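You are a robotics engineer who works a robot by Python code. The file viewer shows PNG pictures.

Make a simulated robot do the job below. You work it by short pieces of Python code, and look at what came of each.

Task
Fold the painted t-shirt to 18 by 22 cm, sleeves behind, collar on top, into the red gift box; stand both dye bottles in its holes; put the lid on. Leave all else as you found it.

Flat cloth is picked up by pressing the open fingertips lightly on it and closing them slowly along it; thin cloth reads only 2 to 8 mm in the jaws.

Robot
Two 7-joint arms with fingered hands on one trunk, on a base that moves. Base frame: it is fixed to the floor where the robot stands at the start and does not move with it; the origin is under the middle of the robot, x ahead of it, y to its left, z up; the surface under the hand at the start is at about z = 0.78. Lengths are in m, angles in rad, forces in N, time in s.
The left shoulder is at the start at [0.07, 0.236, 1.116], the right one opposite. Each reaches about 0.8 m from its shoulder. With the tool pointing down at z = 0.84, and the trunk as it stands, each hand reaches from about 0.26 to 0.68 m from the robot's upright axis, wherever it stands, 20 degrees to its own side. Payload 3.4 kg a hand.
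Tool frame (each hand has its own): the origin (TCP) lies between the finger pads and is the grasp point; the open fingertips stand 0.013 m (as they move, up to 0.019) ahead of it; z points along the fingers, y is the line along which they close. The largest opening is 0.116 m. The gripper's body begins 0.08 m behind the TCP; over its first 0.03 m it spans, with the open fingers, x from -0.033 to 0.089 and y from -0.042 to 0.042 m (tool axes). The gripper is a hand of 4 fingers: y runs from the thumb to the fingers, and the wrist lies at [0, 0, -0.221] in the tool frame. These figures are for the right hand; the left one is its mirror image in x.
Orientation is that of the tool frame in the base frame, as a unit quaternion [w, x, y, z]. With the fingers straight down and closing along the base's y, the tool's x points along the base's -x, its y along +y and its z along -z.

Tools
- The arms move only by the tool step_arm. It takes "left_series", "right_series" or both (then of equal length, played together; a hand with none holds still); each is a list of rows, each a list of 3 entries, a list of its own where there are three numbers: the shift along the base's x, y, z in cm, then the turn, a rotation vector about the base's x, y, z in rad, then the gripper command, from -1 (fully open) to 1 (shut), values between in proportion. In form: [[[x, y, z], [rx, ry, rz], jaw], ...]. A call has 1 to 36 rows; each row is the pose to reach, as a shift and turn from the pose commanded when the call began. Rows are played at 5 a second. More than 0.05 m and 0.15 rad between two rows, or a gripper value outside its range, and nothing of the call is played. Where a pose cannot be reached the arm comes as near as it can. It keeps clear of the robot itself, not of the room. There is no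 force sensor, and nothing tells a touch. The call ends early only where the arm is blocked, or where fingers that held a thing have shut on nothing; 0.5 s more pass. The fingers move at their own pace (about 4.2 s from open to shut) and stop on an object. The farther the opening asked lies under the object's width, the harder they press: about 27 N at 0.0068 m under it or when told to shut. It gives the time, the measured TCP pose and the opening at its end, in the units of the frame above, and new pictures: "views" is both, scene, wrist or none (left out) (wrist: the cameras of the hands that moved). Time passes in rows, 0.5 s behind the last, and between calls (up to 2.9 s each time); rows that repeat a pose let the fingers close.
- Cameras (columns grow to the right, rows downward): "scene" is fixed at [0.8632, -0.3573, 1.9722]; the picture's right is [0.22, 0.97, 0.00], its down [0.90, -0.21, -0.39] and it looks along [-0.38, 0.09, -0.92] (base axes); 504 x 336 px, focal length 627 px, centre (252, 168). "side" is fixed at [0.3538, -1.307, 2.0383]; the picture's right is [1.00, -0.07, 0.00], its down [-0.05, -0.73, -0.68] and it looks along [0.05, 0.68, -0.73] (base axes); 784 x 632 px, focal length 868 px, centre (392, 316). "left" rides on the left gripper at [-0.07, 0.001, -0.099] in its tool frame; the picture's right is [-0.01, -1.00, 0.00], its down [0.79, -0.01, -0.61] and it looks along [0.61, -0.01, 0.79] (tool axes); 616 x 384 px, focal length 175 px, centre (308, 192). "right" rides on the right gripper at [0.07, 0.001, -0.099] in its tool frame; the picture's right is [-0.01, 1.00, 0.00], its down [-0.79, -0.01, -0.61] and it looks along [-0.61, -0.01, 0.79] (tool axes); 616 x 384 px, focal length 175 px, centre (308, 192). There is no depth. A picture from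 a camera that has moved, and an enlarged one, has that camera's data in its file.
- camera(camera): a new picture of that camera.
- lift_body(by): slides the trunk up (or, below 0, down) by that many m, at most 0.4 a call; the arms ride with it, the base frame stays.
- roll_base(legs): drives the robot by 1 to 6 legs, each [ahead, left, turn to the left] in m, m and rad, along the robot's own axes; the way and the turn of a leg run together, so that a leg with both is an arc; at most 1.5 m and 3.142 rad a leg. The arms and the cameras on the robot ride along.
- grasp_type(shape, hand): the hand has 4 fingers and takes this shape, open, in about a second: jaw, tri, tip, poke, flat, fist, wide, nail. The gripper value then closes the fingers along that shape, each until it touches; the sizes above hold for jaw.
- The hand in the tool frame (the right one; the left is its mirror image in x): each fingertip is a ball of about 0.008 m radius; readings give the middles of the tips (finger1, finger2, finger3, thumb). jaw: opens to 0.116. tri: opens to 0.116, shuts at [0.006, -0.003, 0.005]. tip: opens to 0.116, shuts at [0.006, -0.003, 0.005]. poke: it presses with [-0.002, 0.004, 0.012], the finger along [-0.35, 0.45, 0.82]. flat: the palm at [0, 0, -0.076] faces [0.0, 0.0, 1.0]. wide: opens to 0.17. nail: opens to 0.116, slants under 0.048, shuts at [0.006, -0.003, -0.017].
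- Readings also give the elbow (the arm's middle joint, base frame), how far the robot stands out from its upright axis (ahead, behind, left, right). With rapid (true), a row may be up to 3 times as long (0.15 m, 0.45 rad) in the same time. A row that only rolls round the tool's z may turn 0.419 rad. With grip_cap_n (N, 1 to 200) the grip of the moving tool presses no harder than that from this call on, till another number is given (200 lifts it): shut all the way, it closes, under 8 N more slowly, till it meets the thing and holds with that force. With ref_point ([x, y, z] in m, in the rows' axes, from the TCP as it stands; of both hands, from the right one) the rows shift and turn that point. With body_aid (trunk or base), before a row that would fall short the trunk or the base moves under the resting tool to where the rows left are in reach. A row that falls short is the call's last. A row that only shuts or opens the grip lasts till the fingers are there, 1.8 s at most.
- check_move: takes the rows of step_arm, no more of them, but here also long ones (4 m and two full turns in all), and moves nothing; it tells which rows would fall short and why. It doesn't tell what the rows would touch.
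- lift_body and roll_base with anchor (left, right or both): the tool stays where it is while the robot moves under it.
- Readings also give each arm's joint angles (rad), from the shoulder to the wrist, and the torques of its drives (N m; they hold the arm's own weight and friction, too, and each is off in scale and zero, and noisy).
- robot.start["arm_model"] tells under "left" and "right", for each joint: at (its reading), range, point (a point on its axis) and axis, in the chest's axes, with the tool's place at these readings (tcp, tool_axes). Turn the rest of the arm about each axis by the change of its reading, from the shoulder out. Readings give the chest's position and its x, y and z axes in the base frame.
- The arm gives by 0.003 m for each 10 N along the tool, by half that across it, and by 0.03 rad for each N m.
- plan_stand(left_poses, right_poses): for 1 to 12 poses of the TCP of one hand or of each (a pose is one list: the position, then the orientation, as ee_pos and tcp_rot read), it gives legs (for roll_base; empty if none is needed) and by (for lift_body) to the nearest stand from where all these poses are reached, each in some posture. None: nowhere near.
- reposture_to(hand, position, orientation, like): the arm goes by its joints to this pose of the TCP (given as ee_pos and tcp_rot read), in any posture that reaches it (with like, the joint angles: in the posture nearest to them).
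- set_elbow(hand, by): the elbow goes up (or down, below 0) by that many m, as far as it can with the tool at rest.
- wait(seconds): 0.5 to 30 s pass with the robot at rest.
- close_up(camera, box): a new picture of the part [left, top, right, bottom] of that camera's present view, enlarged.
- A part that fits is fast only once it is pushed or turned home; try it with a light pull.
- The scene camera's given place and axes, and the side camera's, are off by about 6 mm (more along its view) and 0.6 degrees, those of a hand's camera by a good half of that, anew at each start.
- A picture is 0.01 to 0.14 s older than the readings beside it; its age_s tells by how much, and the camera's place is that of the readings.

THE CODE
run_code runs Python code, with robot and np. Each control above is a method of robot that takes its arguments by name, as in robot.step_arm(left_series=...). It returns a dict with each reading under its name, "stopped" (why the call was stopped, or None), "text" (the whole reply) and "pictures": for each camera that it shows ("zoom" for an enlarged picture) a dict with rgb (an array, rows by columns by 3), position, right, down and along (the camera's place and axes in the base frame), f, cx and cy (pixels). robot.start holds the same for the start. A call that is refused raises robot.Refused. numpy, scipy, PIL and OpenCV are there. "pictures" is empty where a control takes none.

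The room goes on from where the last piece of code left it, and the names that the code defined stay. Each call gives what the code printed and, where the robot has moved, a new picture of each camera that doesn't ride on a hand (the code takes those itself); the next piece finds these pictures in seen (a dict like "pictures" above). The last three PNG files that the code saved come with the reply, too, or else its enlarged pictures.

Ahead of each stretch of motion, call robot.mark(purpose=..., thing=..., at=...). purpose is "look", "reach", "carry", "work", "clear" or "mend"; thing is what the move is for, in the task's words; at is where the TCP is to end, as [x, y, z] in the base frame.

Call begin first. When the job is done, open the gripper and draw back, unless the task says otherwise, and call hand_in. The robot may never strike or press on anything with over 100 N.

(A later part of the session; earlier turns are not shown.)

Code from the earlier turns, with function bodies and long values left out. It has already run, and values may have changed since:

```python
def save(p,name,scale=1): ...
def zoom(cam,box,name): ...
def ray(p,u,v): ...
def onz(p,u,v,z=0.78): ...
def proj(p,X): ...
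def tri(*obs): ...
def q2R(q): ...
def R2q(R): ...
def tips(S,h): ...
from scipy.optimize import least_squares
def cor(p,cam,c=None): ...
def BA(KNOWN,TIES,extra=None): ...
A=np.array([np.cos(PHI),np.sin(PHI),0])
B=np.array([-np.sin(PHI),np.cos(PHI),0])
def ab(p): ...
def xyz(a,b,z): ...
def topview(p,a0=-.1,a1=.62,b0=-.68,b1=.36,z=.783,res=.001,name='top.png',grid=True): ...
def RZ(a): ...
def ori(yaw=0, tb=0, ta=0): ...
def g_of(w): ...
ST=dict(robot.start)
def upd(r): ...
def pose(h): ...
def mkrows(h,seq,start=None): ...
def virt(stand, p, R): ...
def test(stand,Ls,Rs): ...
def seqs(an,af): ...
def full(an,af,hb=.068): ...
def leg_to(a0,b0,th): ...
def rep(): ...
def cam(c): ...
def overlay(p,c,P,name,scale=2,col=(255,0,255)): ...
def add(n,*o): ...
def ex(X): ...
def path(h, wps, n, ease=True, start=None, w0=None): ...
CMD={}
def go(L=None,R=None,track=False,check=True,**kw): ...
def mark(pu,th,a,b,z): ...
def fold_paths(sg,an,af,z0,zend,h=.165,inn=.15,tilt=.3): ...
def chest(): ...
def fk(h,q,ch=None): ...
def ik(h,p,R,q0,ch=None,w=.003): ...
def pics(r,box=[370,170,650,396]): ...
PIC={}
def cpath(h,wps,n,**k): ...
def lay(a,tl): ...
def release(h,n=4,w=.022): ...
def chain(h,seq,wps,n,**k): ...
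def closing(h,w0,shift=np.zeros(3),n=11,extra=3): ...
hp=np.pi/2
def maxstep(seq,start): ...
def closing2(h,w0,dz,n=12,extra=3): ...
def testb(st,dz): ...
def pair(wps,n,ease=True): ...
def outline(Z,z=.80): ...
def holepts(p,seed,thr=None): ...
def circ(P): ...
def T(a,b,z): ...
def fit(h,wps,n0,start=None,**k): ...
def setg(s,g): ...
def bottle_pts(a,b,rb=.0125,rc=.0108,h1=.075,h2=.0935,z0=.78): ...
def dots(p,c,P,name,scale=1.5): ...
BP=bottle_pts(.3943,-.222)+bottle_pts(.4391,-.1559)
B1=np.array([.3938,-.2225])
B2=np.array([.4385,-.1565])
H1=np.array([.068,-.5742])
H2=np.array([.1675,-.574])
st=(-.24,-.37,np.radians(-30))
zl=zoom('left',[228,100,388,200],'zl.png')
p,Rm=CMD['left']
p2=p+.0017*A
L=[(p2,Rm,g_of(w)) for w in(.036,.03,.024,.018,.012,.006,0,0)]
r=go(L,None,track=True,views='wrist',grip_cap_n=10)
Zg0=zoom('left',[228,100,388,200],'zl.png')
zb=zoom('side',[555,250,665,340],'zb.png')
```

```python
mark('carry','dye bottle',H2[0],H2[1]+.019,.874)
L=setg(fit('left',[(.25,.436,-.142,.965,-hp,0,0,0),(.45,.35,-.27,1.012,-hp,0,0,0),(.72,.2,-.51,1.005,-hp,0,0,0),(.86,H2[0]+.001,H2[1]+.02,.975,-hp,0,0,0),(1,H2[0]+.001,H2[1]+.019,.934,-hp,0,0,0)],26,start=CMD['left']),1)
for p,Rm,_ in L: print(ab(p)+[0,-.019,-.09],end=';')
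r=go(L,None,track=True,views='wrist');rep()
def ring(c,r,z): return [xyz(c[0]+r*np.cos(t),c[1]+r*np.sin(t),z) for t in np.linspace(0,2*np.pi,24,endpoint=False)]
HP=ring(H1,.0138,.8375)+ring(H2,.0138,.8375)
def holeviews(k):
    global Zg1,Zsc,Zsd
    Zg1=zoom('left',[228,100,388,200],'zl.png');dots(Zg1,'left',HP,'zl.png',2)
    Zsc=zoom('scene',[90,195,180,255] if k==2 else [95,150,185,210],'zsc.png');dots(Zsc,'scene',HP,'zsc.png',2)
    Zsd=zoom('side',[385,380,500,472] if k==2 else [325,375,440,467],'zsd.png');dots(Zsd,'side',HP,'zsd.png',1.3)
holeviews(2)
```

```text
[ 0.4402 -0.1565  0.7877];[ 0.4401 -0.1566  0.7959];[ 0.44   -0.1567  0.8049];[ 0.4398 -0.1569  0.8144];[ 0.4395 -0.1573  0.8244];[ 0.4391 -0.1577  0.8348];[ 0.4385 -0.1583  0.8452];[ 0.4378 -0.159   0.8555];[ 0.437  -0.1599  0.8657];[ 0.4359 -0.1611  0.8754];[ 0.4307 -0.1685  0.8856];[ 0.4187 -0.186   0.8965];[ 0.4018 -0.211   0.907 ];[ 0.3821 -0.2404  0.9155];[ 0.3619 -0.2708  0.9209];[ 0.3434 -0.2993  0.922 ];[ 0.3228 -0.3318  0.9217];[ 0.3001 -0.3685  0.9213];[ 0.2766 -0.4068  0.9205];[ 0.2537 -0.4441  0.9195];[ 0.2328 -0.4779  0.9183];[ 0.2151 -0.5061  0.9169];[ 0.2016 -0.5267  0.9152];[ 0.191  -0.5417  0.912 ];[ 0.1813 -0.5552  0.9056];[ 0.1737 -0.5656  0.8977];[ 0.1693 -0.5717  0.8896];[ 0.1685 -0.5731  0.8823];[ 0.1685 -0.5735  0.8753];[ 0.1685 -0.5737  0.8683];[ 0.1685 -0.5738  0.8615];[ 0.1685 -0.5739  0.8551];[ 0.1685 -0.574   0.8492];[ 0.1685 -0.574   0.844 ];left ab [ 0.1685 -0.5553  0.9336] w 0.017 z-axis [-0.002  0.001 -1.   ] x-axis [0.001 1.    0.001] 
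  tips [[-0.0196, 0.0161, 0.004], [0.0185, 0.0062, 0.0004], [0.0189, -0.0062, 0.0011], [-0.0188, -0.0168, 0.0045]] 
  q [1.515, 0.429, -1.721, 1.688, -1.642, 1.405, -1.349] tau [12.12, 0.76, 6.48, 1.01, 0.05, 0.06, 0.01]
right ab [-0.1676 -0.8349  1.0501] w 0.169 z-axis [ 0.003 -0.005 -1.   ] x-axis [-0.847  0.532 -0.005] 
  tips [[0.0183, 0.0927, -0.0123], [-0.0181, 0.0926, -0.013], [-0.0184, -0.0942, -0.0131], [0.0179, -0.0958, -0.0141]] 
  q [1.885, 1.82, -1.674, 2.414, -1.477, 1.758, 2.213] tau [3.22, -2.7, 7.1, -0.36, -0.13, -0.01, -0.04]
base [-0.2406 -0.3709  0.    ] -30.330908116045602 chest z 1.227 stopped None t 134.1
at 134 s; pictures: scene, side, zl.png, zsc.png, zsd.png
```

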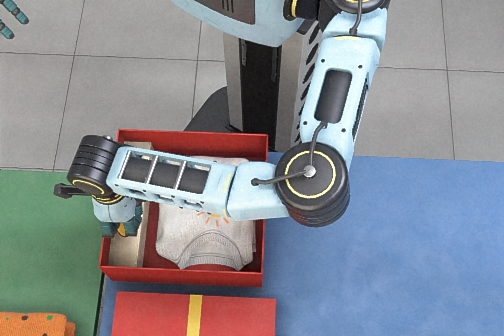

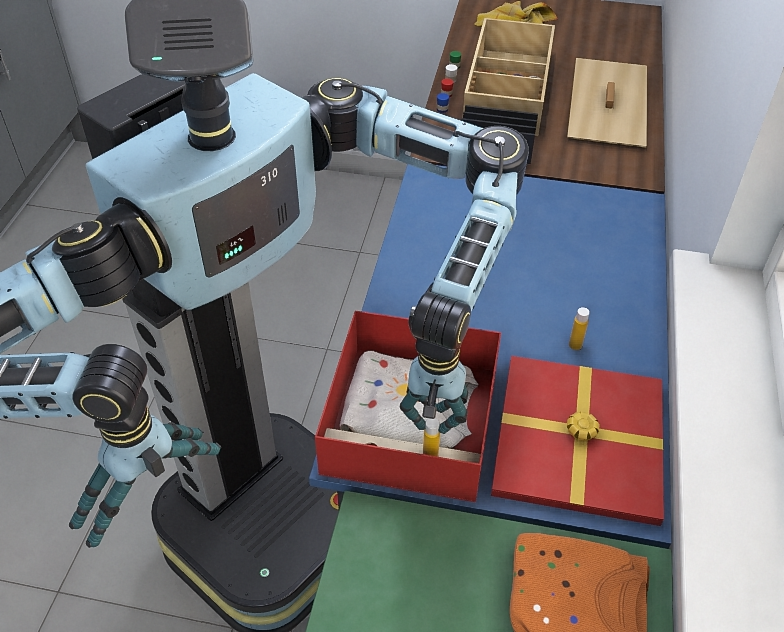

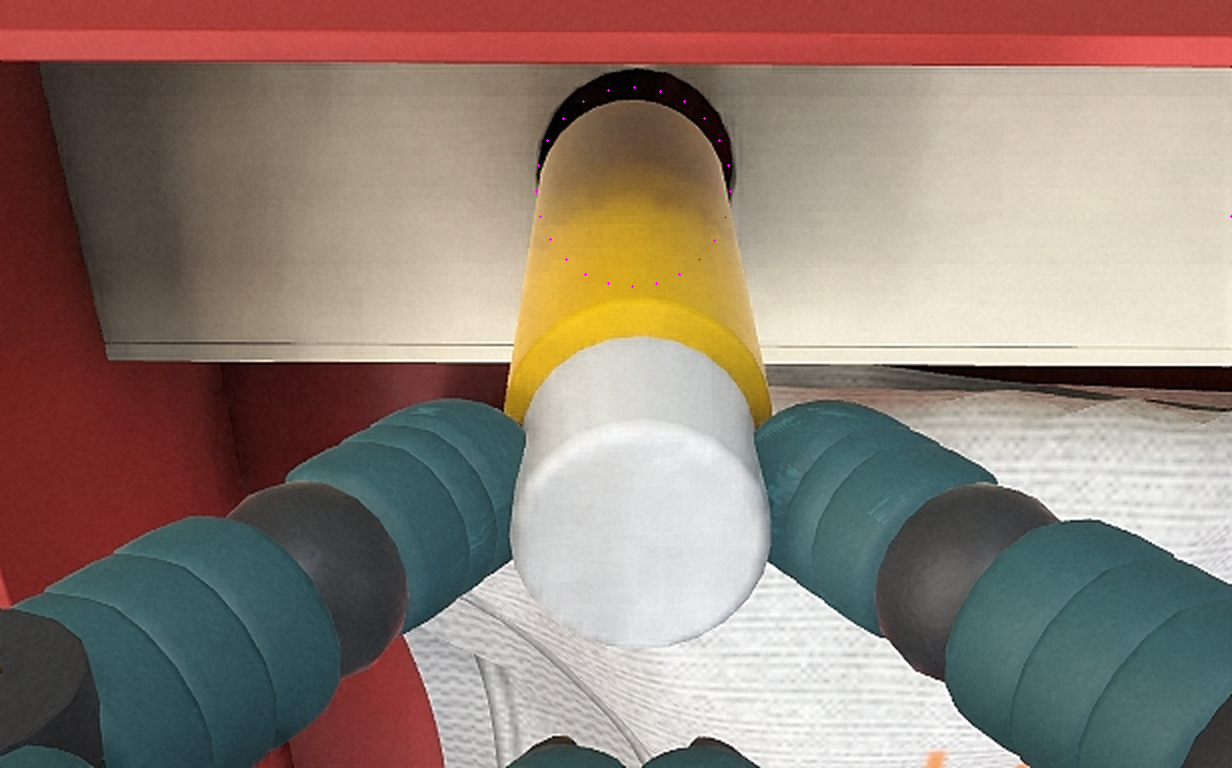

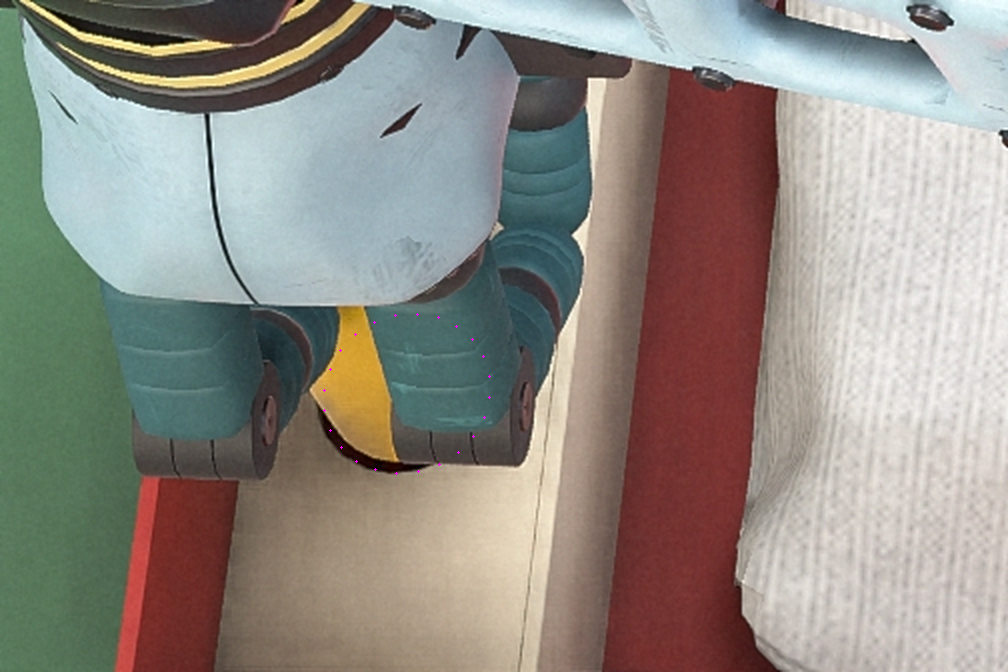

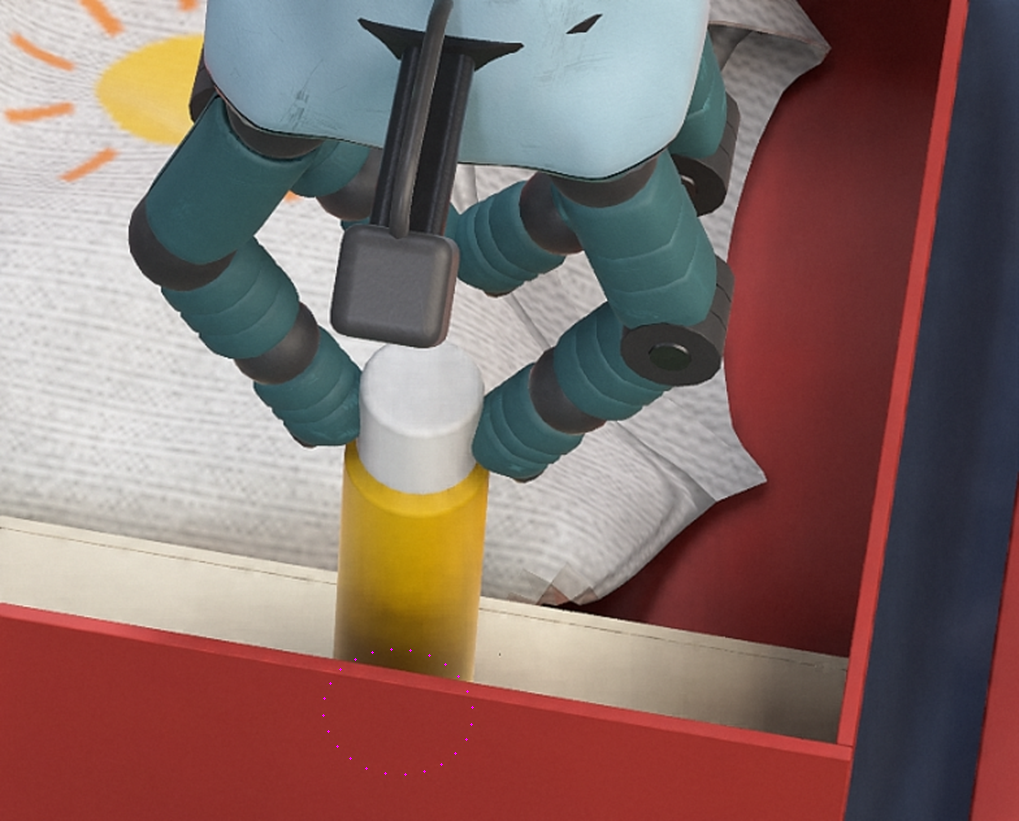

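```python
c1=cor(Zg1,'left');zb_=ST['left_ee_pos'][2]-.0904
hp_=np.array([ab(onz(c1,u/2,v/2,.8375))[:2] for u,v in[(637,68),(600,75),(562,103),(540,150),(675,76),(712,105),(733,150),(736,175)]]);print('hole',circ(hp_))
bp_=np.array([ab(onz(c1,u/2,v/2,zb_))[:2] for u,v in[(633,100),(600,106),(567,128),(546,160),(668,107),(698,128),(717,158)]]);print('bottle',circ(bp_))
for rr in(.0125,.0128):
    s=least_squares(lambda c:np.linalg.norm(bp_-c,axis=1)-rr,[.168,-.574]);print(rr,s.x)
for rr in(.0138,.0142):
    s=least_squares(lambda c:np.linalg.norm(hp_-c,axis=1)-rr,[.168,-.574]);print(rr,s.x)
```

```text
hole (array([ 0.1671, -0.5762]), np.float64(0.013987701620078563))
bottle (array([ 0.1678, -0.5747]), np.float64(0.012776803867661302))
0.0125 [ 0.1678 -0.5751]
0.0128 [ 0.1678 -0.5747]
0.0138 [ 0.1671 -0.5765]
0.0142 [ 0.1672 -0.576 ]
at 134 s; pictures: none, as the robot has not moved
```

```python
p,Rm=CMD['left'];d=-.0007*A-.0014*B
L=[(p+d+[0,0,z],Rm,1) for z in(-.001,-.003,-.006,-.010,-.015)]
r=go(L,None,track=True,views='wrist');rep()
Zg1=zoom('left',[228,100,388,200],'zl.png');save(Zg1,'zl.png',1.6)
```

```text
left ab [ 0.1672 -0.5569  0.919 ] w 0.017 z-axis [-0.002  0.001 -1.   ] x-axis [0.001 1.    0.001] 
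  tips [[-0.0196, 0.0161, 0.004], [0.0185, 0.0062, 0.0004], [0.0189, -0.0062, 0.0011], [-0.0188, -0.0168, 0.0045]] 
  q [1.491, 0.417, -1.737, 1.67, -1.665, 1.381, -1.347] tau [12.02, 0.76, 6.38, 0.79, 0.02, 0.03, -0.02]
right ab [-0.1676 -0.835   1.0501] w 0.169 z-axis [ 0.003 -0.005 -1.   ] x-axis [-0.847  0.532 -0.005] 
  tips [[0.0183, 0.0927, -0.0123], [-0.0181, 0.0926, -0.013], [-0.0184, -0.0942, -0.0131], [0.0179, -0.0958, -0.0141]] 
  q [1.885, 1.82, -1.674, 2.414, -1.477, 1.758, 2.213] tau [3.19, -2.57, 7.04, -0.35, -0.11, -0.02, -0.03]
base [-0.2406 -0.3709  0.    ] -30.330908116045602 chest z 1.227 stopped None t 135.6
at 136 s; pictures: scene, side, zl.png
```

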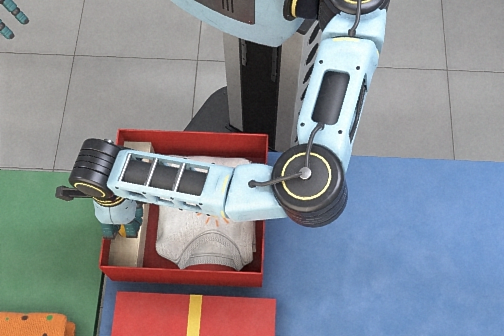

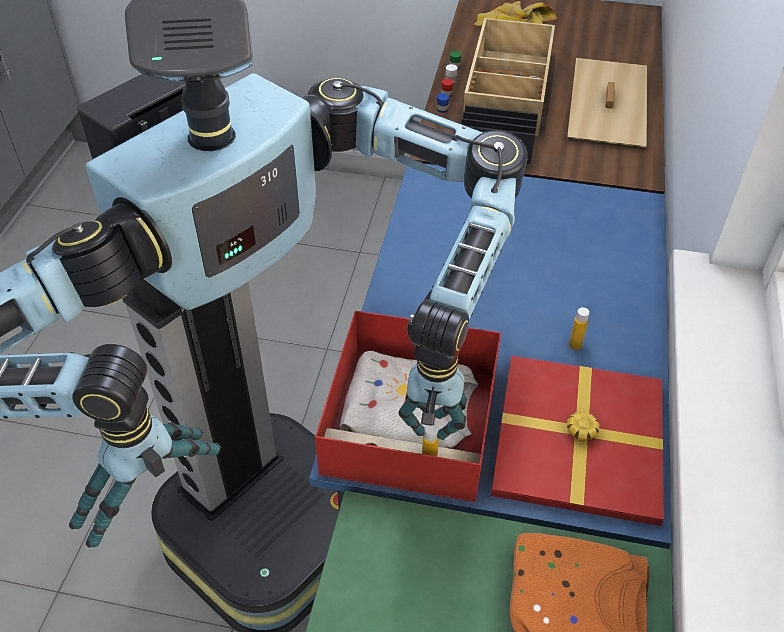

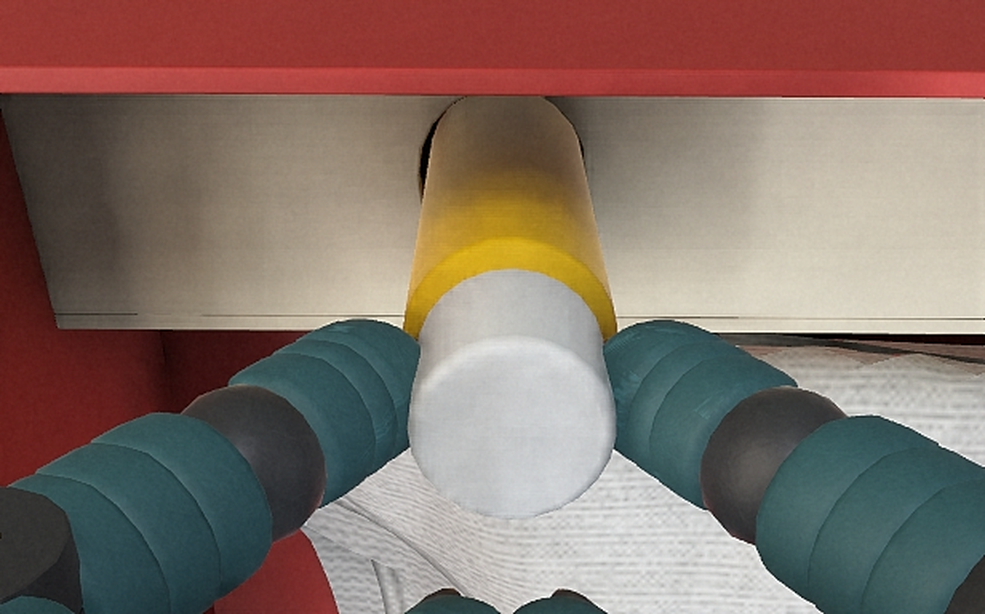

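```python
p,Rm=CMD['left'];z0=p[2]
L=[(np.r_[p[:2],z]+.0005*A,Rm,1) for z in(.911,.901,.891,.883,.878,.875,.873)]
r=go(L,None,track=True,views='wrist');rep()
Zg1=zoom('left',[228,100,388,200],'zl.png');save(Zg1,'zl.png',1.6)
z=zoom('side',[385,380,500,472],'zsd.png')
```

```text
left ab [ 0.168  -0.5569  0.8738] w 0.0171 z-axis [-0.002  0.001 -1.   ] x-axis [0.001 1.    0.001] 
  tips [[-0.0196, 0.0161, 0.004], [0.0185, 0.0062, 0.0004], [0.0189, -0.0062, 0.0011], [-0.0188, -0.0168, 0.0045]] 
  q [1.415, 0.391, -1.785, 1.609, -1.731, 1.306, -1.361] tau [11.29, 0.58, 5.43, 1.46, 0.05, 0.04, 0.04]
right ab [-0.1676 -0.835   1.0501] w 0.169 z-axis [ 0.003 -0.005 -1.   ] x-axis [-0.847  0.532 -0.005] 
  tips [[0.0183, 0.0927, -0.0123], [-0.0181, 0.0926, -0.013], [-0.0184, -0.0942, -0.0131], [0.0179, -0.0958, -0.0141]] 
  q [1.885, 1.82, -1.674, 2.414, -1.477, 1.758, 2.213] tau [3.16, -2.74, 7.1, -0.32, -0.14, 0.0, -0.05]
base [-0.2406 -0.3709  0.    ] -30.330908116045602 chest z 1.227 stopped None t 137.3
at 137 s; pictures: scene, side, zl.png, zsd.png
```

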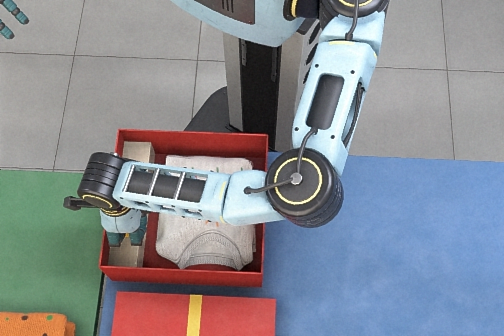

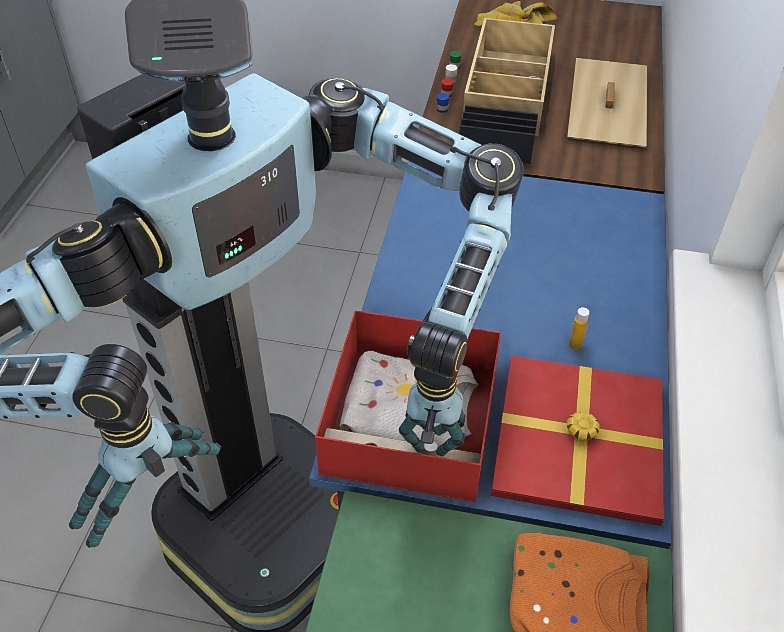

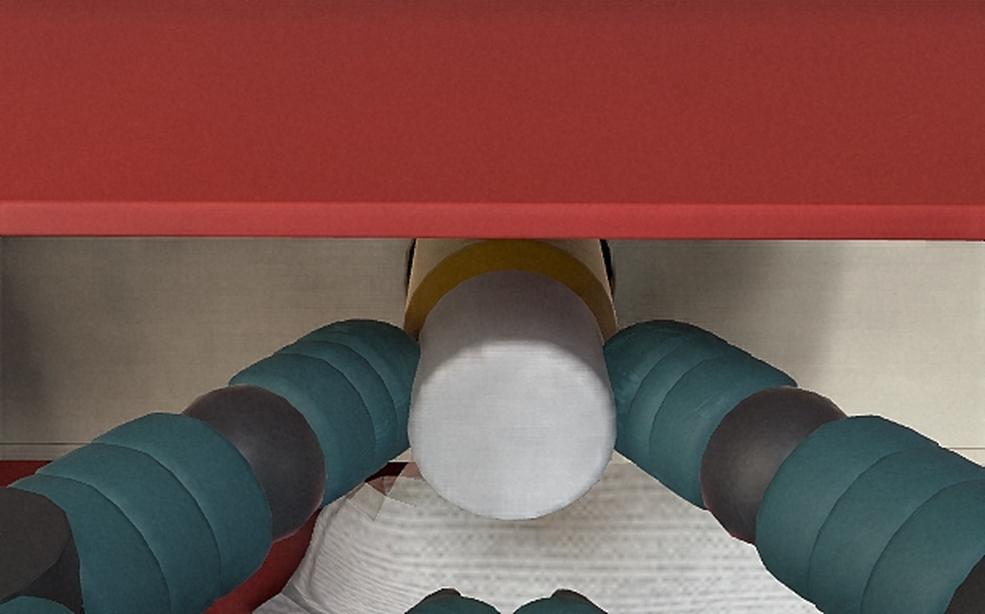

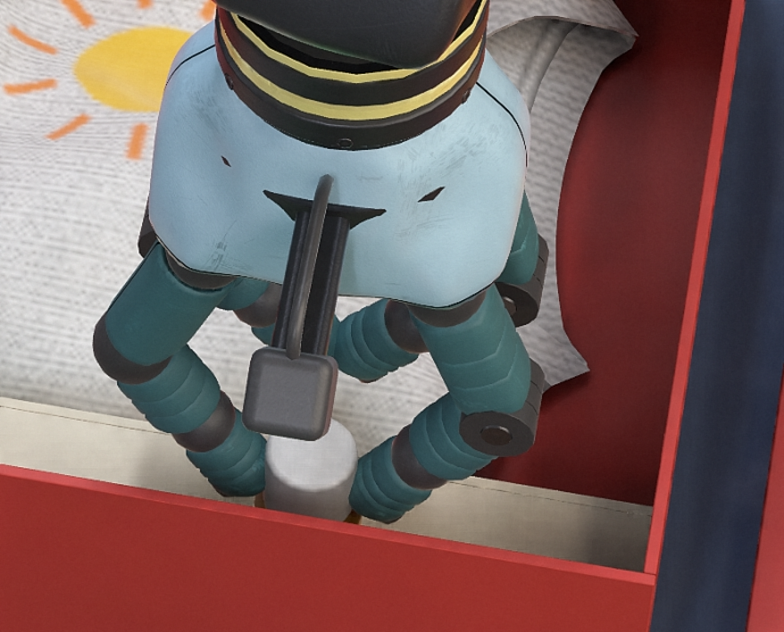

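```python
mark('clear','dye bottle',H2[0],H2[1]+.019,.93)
p,Rm=CMD['left'];pre=[(p,Rm,g_of(w)) for w in(.024,.03,.036,.04,.042)]
r=go(pre+path('left',[(1,H2[0],H2[1]+.019,.925,-hp,0,0,.042)],4,start=(p,Rm),w0=.042,ease=False),None,track=True)
mark('reach','dye bottle',B1[0],B1[1]+.019,.87)
a1,b1=B1[0]+.0016,B1[1]+.0188
L=fit('left',[(.3,.23,-.46,.955,-hp,0,0,.042),(.7,a1-.012,b1-.015,.925,-hp,0,0,.042),(.86,a1,b1,.892,-hp,0,0,.042),(1,a1,b1,.8705,-hp,0,0,.042)],18,start=CMD['left'],w0=.042)
r=go(L,None,track=True,views='wrist');rep()
zl=zoom('left',[228,100,388,200],'zl.png');save(zl,'zl.png',2)
Zq=zoom('scene',[90,130,280,290],'zq.png');save(Zq,'zq.png',2)
```

```text
left ab [ 0.3952 -0.2036  0.8703] w 0.0429 z-axis [-0.003 -0.    -1.   ] x-axis [-0.001  1.    -0.   ] 
  tips [[-0.0193, 0.0294, 0.0035], [0.0188, 0.0281, 0.0032], [0.0191, -0.0295, 0.004], [-0.0191, -0.0291, 0.0038]] 
  q [1.4, 1.239, -1.772, 1.408, -1.567, 1.203, -2.442] tau [9.79, 2.11, 5.91, 0.64, 0.05, 0.19, 0.06]
right ab [-0.167  -0.834   1.0505] w 0.1691 z-axis [ 0.003 -0.005 -1.   ] x-axis [-0.847  0.532 -0.005] 
  tips [[0.0183, 0.0927, -0.0123], [-0.0193, 0.0938, -0.0131], [-0.0184, -0.0942, -0.0131], [0.0179, -0.0958, -0.0141]] 
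  q [1.885, 1.819, -1.674, 2.412, -1.477, 1.758, 2.211] tau [3.22, -2.6, 7.13, -0.38, -0.11, -0.03, -0.03]
base [-0.2406 -0.3709  0.    ] -30.330908116045602 chest z 1.2271 stopped None t 146.7
at 147 s; pictures: scene, side, zl.png, zq.png
```

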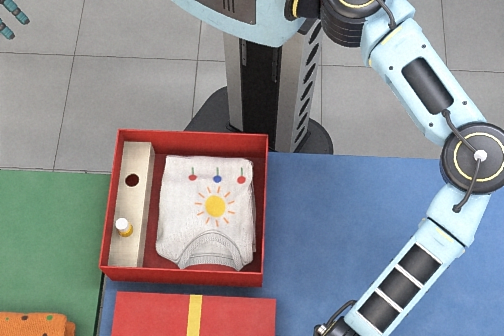

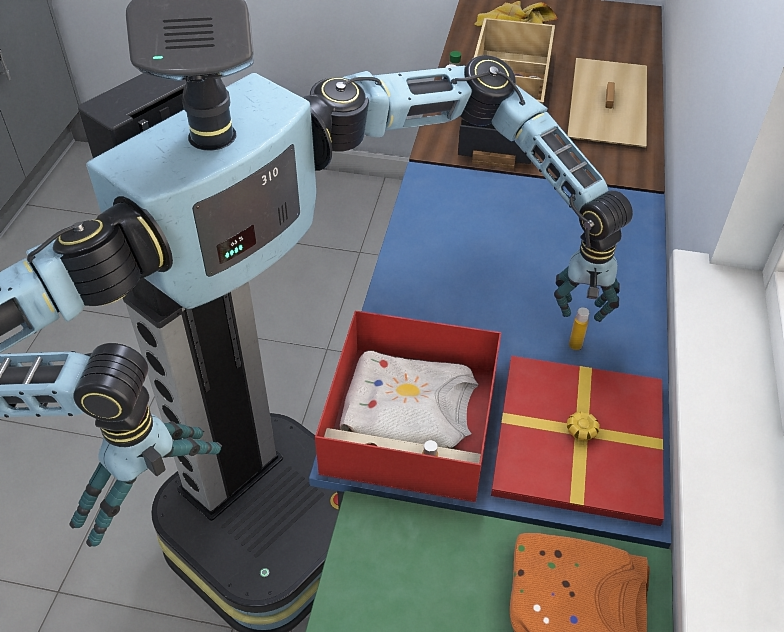

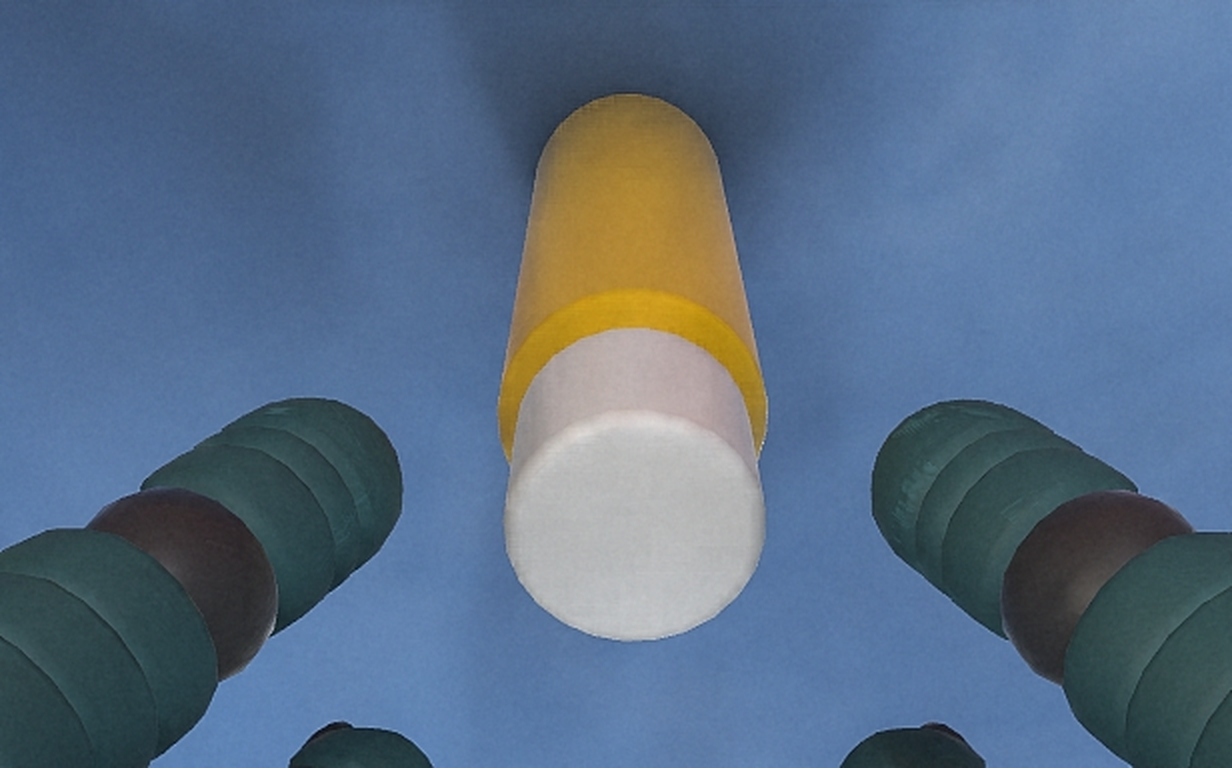

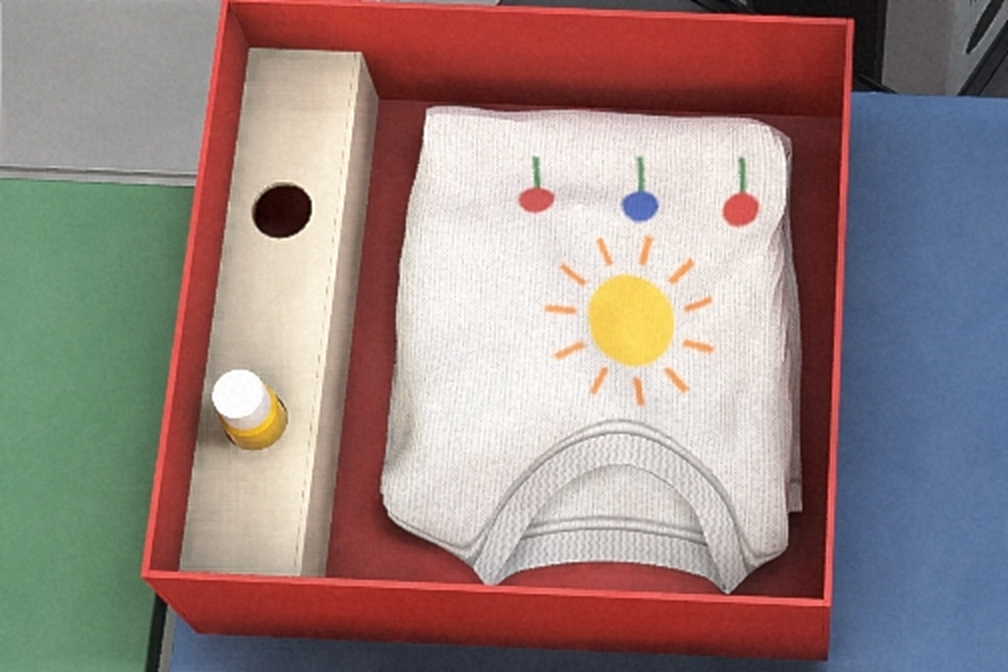

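```python
p,Rm=CMD['left']
r=go([(p,Rm,g_of(w)) for w in(.036,.03,.024,.018,.012,.006,0,0)],None,track=True);print(ST['left_gripper_width'],ST['left_fingertips'])
if .013<ST['left_gripper_width']<.024:
    mark('carry','dye bottle',H1[0],H1[1]+.0175,.874)
    ah,bh=H1[0]+.0003,H1[1]+.0174
    L=setg(fit('left',[(.25,a1-.004,b1-.004,.97,-hp,0,0,0),(.45,.30,-.31,1.014,-hp,0,0,0),(.72,.105,-.52,1.005,-hp,0,0,0),(.86,ah,bh+.001,.975,-hp,0,0,0),(1,ah,bh,.934,-hp,0,0,0)],24,start=CMD['left']),1)
    r=go(L,None,track=True,views='wrist');rep();holeviews(1)
```

```text
0.0192 [[-0.019, 0.0156, 0.003], [0.0195, 0.0061, 0.0004], [0.0188, -0.0056, 0.001], [-0.019, -0.0177, 0.0047]]
left ab [ 0.0674 -0.5585  0.9337] w 0.019 z-axis [-0.002  0.004 -1.   ] x-axis [0.001 1.    0.004] 
  tips [[-0.0191, 0.0141, 0.0031], [0.0195, 0.0061, 0.0004], [0.0188, -0.0056, 0.001], [-0.019, -0.0177, 0.0047]] 
  q [1.539, 0.311, -1.761, 1.894, -1.663, 1.391, -1.025] tau [11.76, 0.76, 6.51, 1.08, 0.09, 0.13, 0.0]
right ab [-0.1676 -0.835   1.0501] w 0.1693 z-axis [ 0.003 -0.005 -1.   ] x-axis [-0.847  0.532 -0.005] 
  tips [[0.0186, 0.0927, -0.0131], [-0.0193, 0.0938, -0.0131], [-0.0184, -0.0942, -0.0131], [0.0179, -0.0958, -0.0141]] 
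  q [1.894, 1.819, -1.679, 2.412, -1.475, 1.761, 2.215] tau [3.11, -2.64, 7.15, -0.4, -0.12, -0.03, -0.05]
base [-0.2406 -0.3709  0.    ] -30.330908116045602 chest z 1.2263 stopped None t 157.5
at 158 s; pictures: scene, side, zl.png, zsc.png, zsd.png
```

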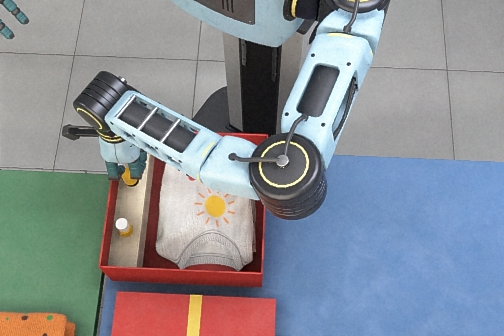

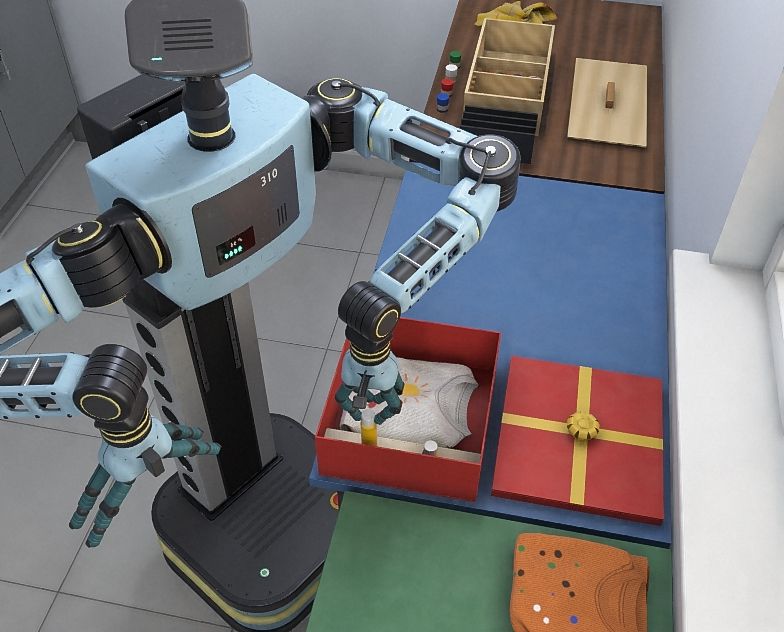

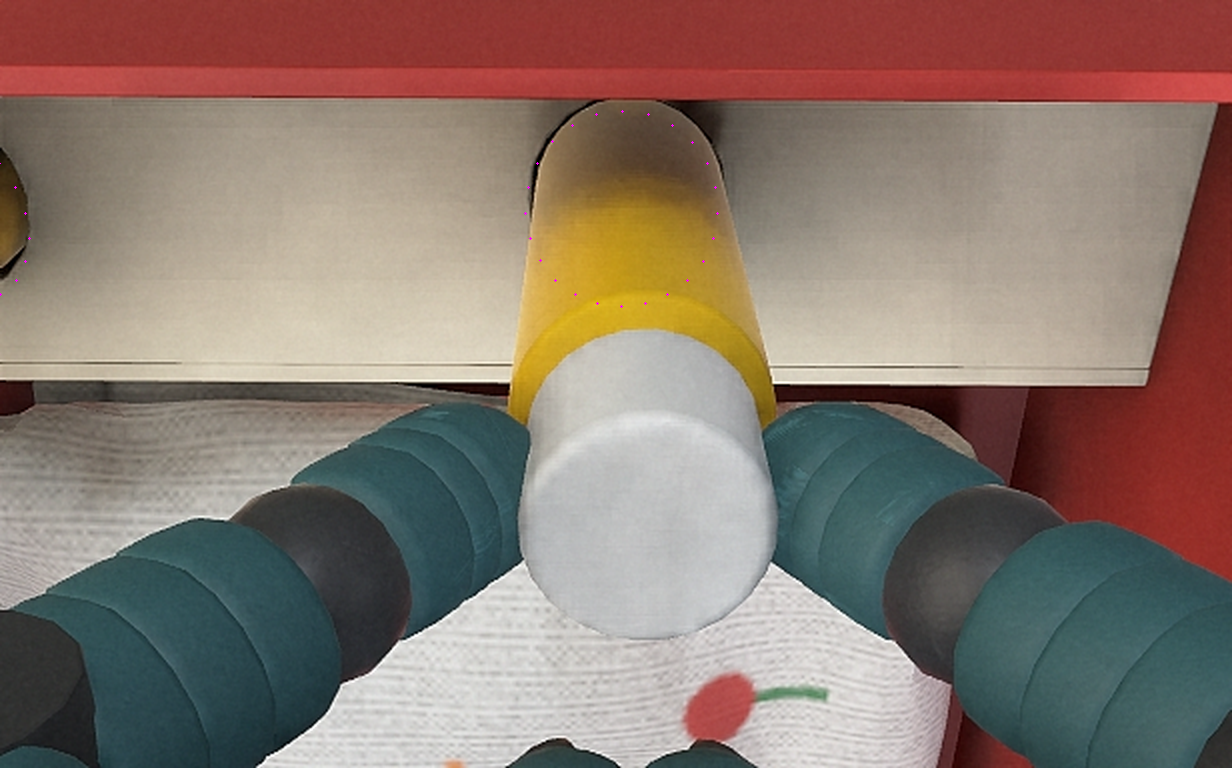

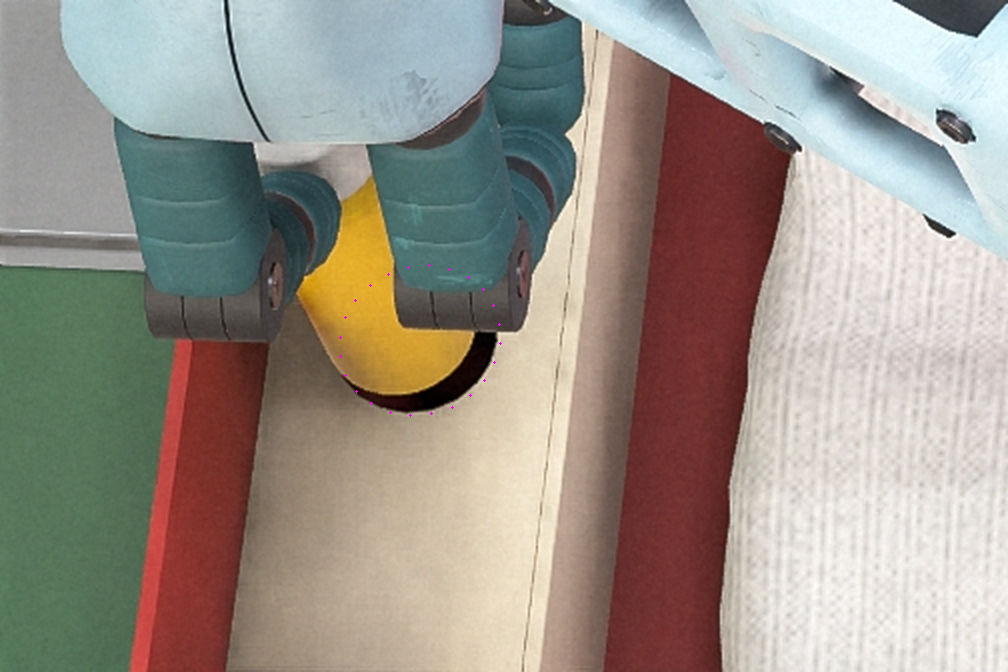

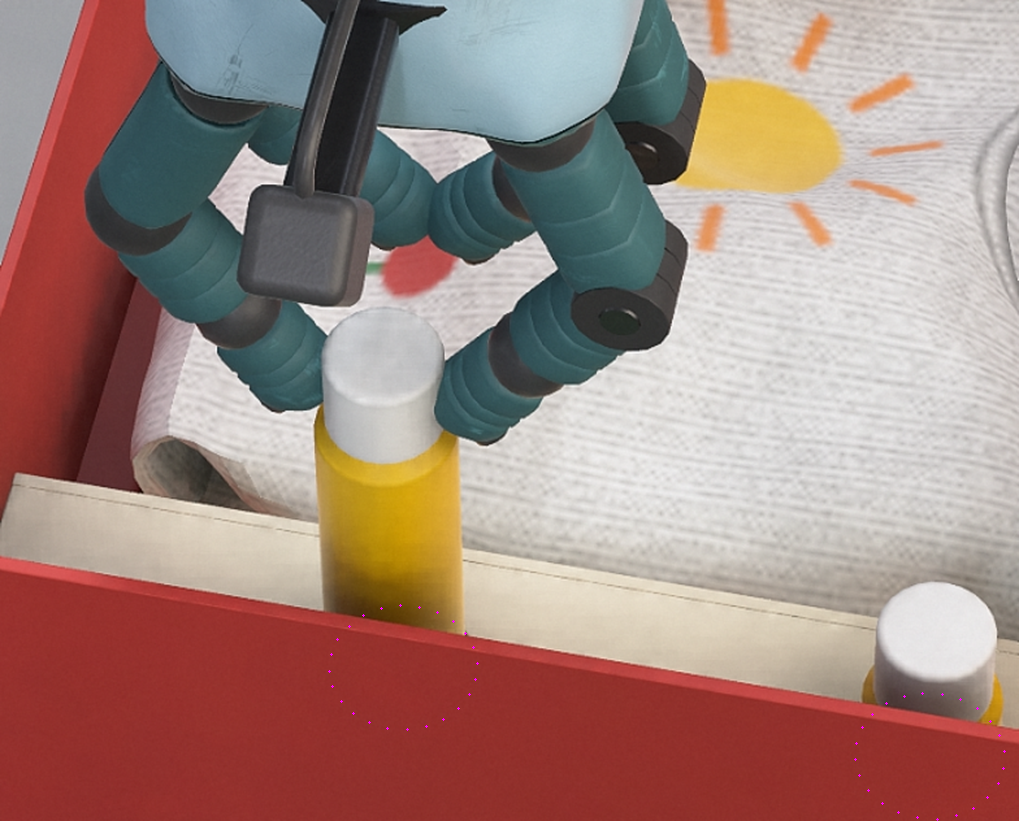

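```python
c1=cor(Zg1,'left');zb_=ST['left_ee_pos'][2]-.0904
hp_=np.array([ab(onz(c1,u/2,v/2,.8375))[:2] for u,v in[(592,102),(560,121),(537,155),(528,195),(662,101),(695,121),(716,148)]])
bp_=np.array([ab(onz(c1,u/2,v/2,zb_))[:2] for u,v in[(630,99),(596,105),(563,128),(542,160),(664,105),(695,126),(714,155)]])
hc=least_squares(lambda c:np.linalg.norm(hp_-c,axis=1)-.014,H1).x;bc=least_squares(lambda c:np.linalg.norm(bp_-c,axis=1)-.0128,H1).x
print(hc,bc,hc-bc)
dd=hc-bc
if np.linalg.norm(dd)<.003:
    p,Rm=CMD['left'];d=dd[0]*A+dd[1]*B
    r=go([(p+d+[0,0,z],Rm,1) for z in(-.001,-.003,-.006,-.010,-.015)],None,track=True,views='wrist');rep()
    Zg1=zoom('left',[228,100,388,200],'zl.png');save(Zg1,'zl.png',1.6)
```

```text
[ 0.0673 -0.5762] [ 0.0671 -0.5782] [0.0002 0.002 ]
left ab [ 0.0679 -0.5553  0.9186] w 0.0195 z-axis [-0.     0.003 -1.   ] x-axis [0.001 1.    0.003] 
  tips [[-0.0192, 0.0164, 0.0041], [0.0181, 0.0054, 0.0007], [0.0188, -0.0056, 0.001], [-0.0193, -0.0155, 0.0028]] 
  q [1.517, 0.316, -1.787, 1.892, -1.695, 1.368, -1.023] tau [11.16, 0.73, 6.26, 1.37, 0.03, 0.01, 0.04]
right ab [-0.1677 -0.8351  1.0501] w 0.1693 z-axis [ 0.003 -0.005 -1.   ] x-axis [-0.847  0.532 -0.005] 
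  tips [[0.0186, 0.0927, -0.0131], [-0.0193, 0.0938, -0.0131], [-0.0184, -0.0942, -0.0131], [0.0179, -0.0958, -0.0141]] 
  q [1.894, 1.819, -1.679, 2.412, -1.475, 1.761, 2.215] tau [3.23, -2.63, 7.17, -0.43, -0.11, -0.02, -0.03]
base [-0.2406 -0.3709  0.    ] -30.330908116045602 chest z 1.2264 stopped None t 159.2
at 159 s; pictures: scene, side, zl.png
```

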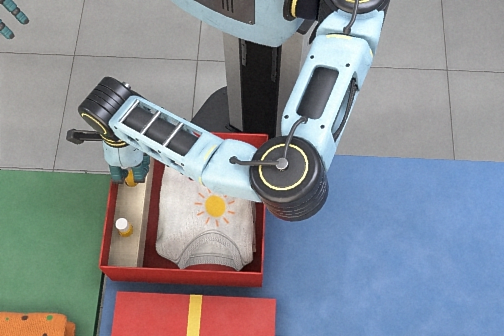

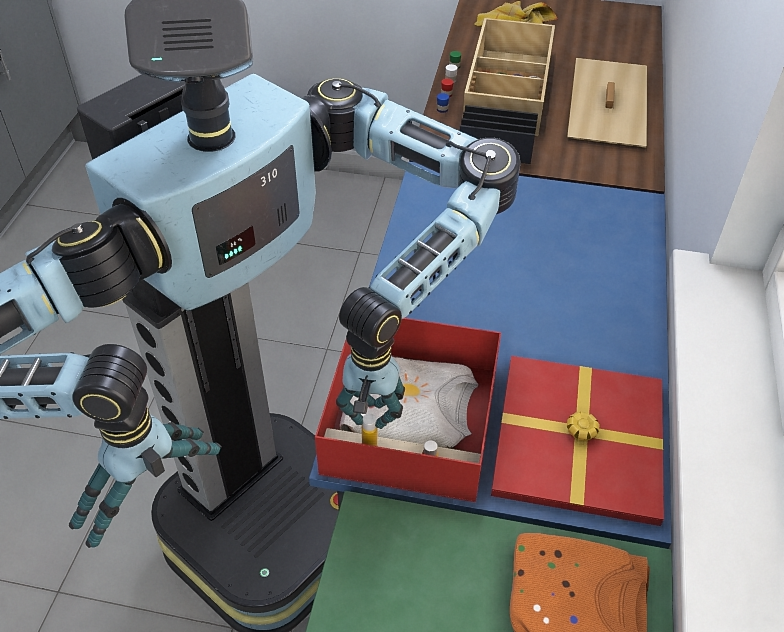

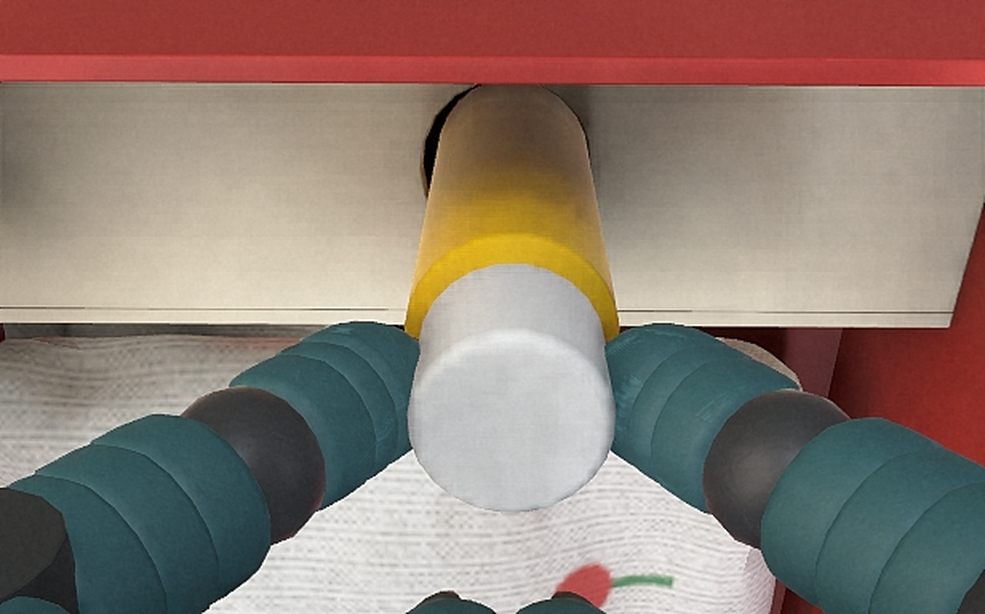

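```python
p,Rm=CMD['left']
L=[(np.r_[p[:2],z]+.0006*A-.0008*B,Rm,1) for z in(.911,.901,.891,.883,.878,.875,.873)]
r=go(L,None,track=True,views='wrist');rep()
Zg1=zoom('left',[228,100,388,200],'zl.png');save(Zg1,'zl.png',1.3)
Zbow=zoom('side',[545,395,625,459],'zbow.png')
Zlid=zoom('side',[470,345,680,535],'zlid.png');save(Zlid,'zlid.png',1.6)
```

```text
left ab [ 0.0682 -0.5566  0.8744] w 0.0197 z-axis [-0.002  0.001 -1.   ] x-axis [0.001 1.    0.001] 
  tips [[-0.0192, 0.0164, 0.0041], [0.0181, 0.0054, 0.0007], [0.0188, -0.0056, 0.001], [-0.0188, -0.017, 0.003]] 
  q [1.442, 0.29, -1.852, 1.827, -1.778, 1.297, -1.031] tau [9.58, 0.75, 4.69, 0.81, -0.05, 0.05, -0.02]
right ab [-0.1679 -0.8348  1.0502] w 0.1693 z-axis [ 0.003 -0.005 -1.   ] x-axis [-0.847  0.532 -0.005] 
  tips [[0.0186, 0.0927, -0.0131], [-0.0193, 0.0938, -0.0131], [-0.0184, -0.0942, -0.0131], [0.0179, -0.0958, -0.0141]] 
  q [1.894, 1.819, -1.679, 2.412, -1.475, 1.761, 2.215] tau [2.86, -3.14, 6.9, -0.46, -0.19, -0.08, -0.04]
base [-0.2406 -0.3709  0.    ] -30.330908116045602 chest z 1.2265 stopped None t 160.9
at 161 s; pictures: scene, side, zl.png, zbow.png, zlid.png
```

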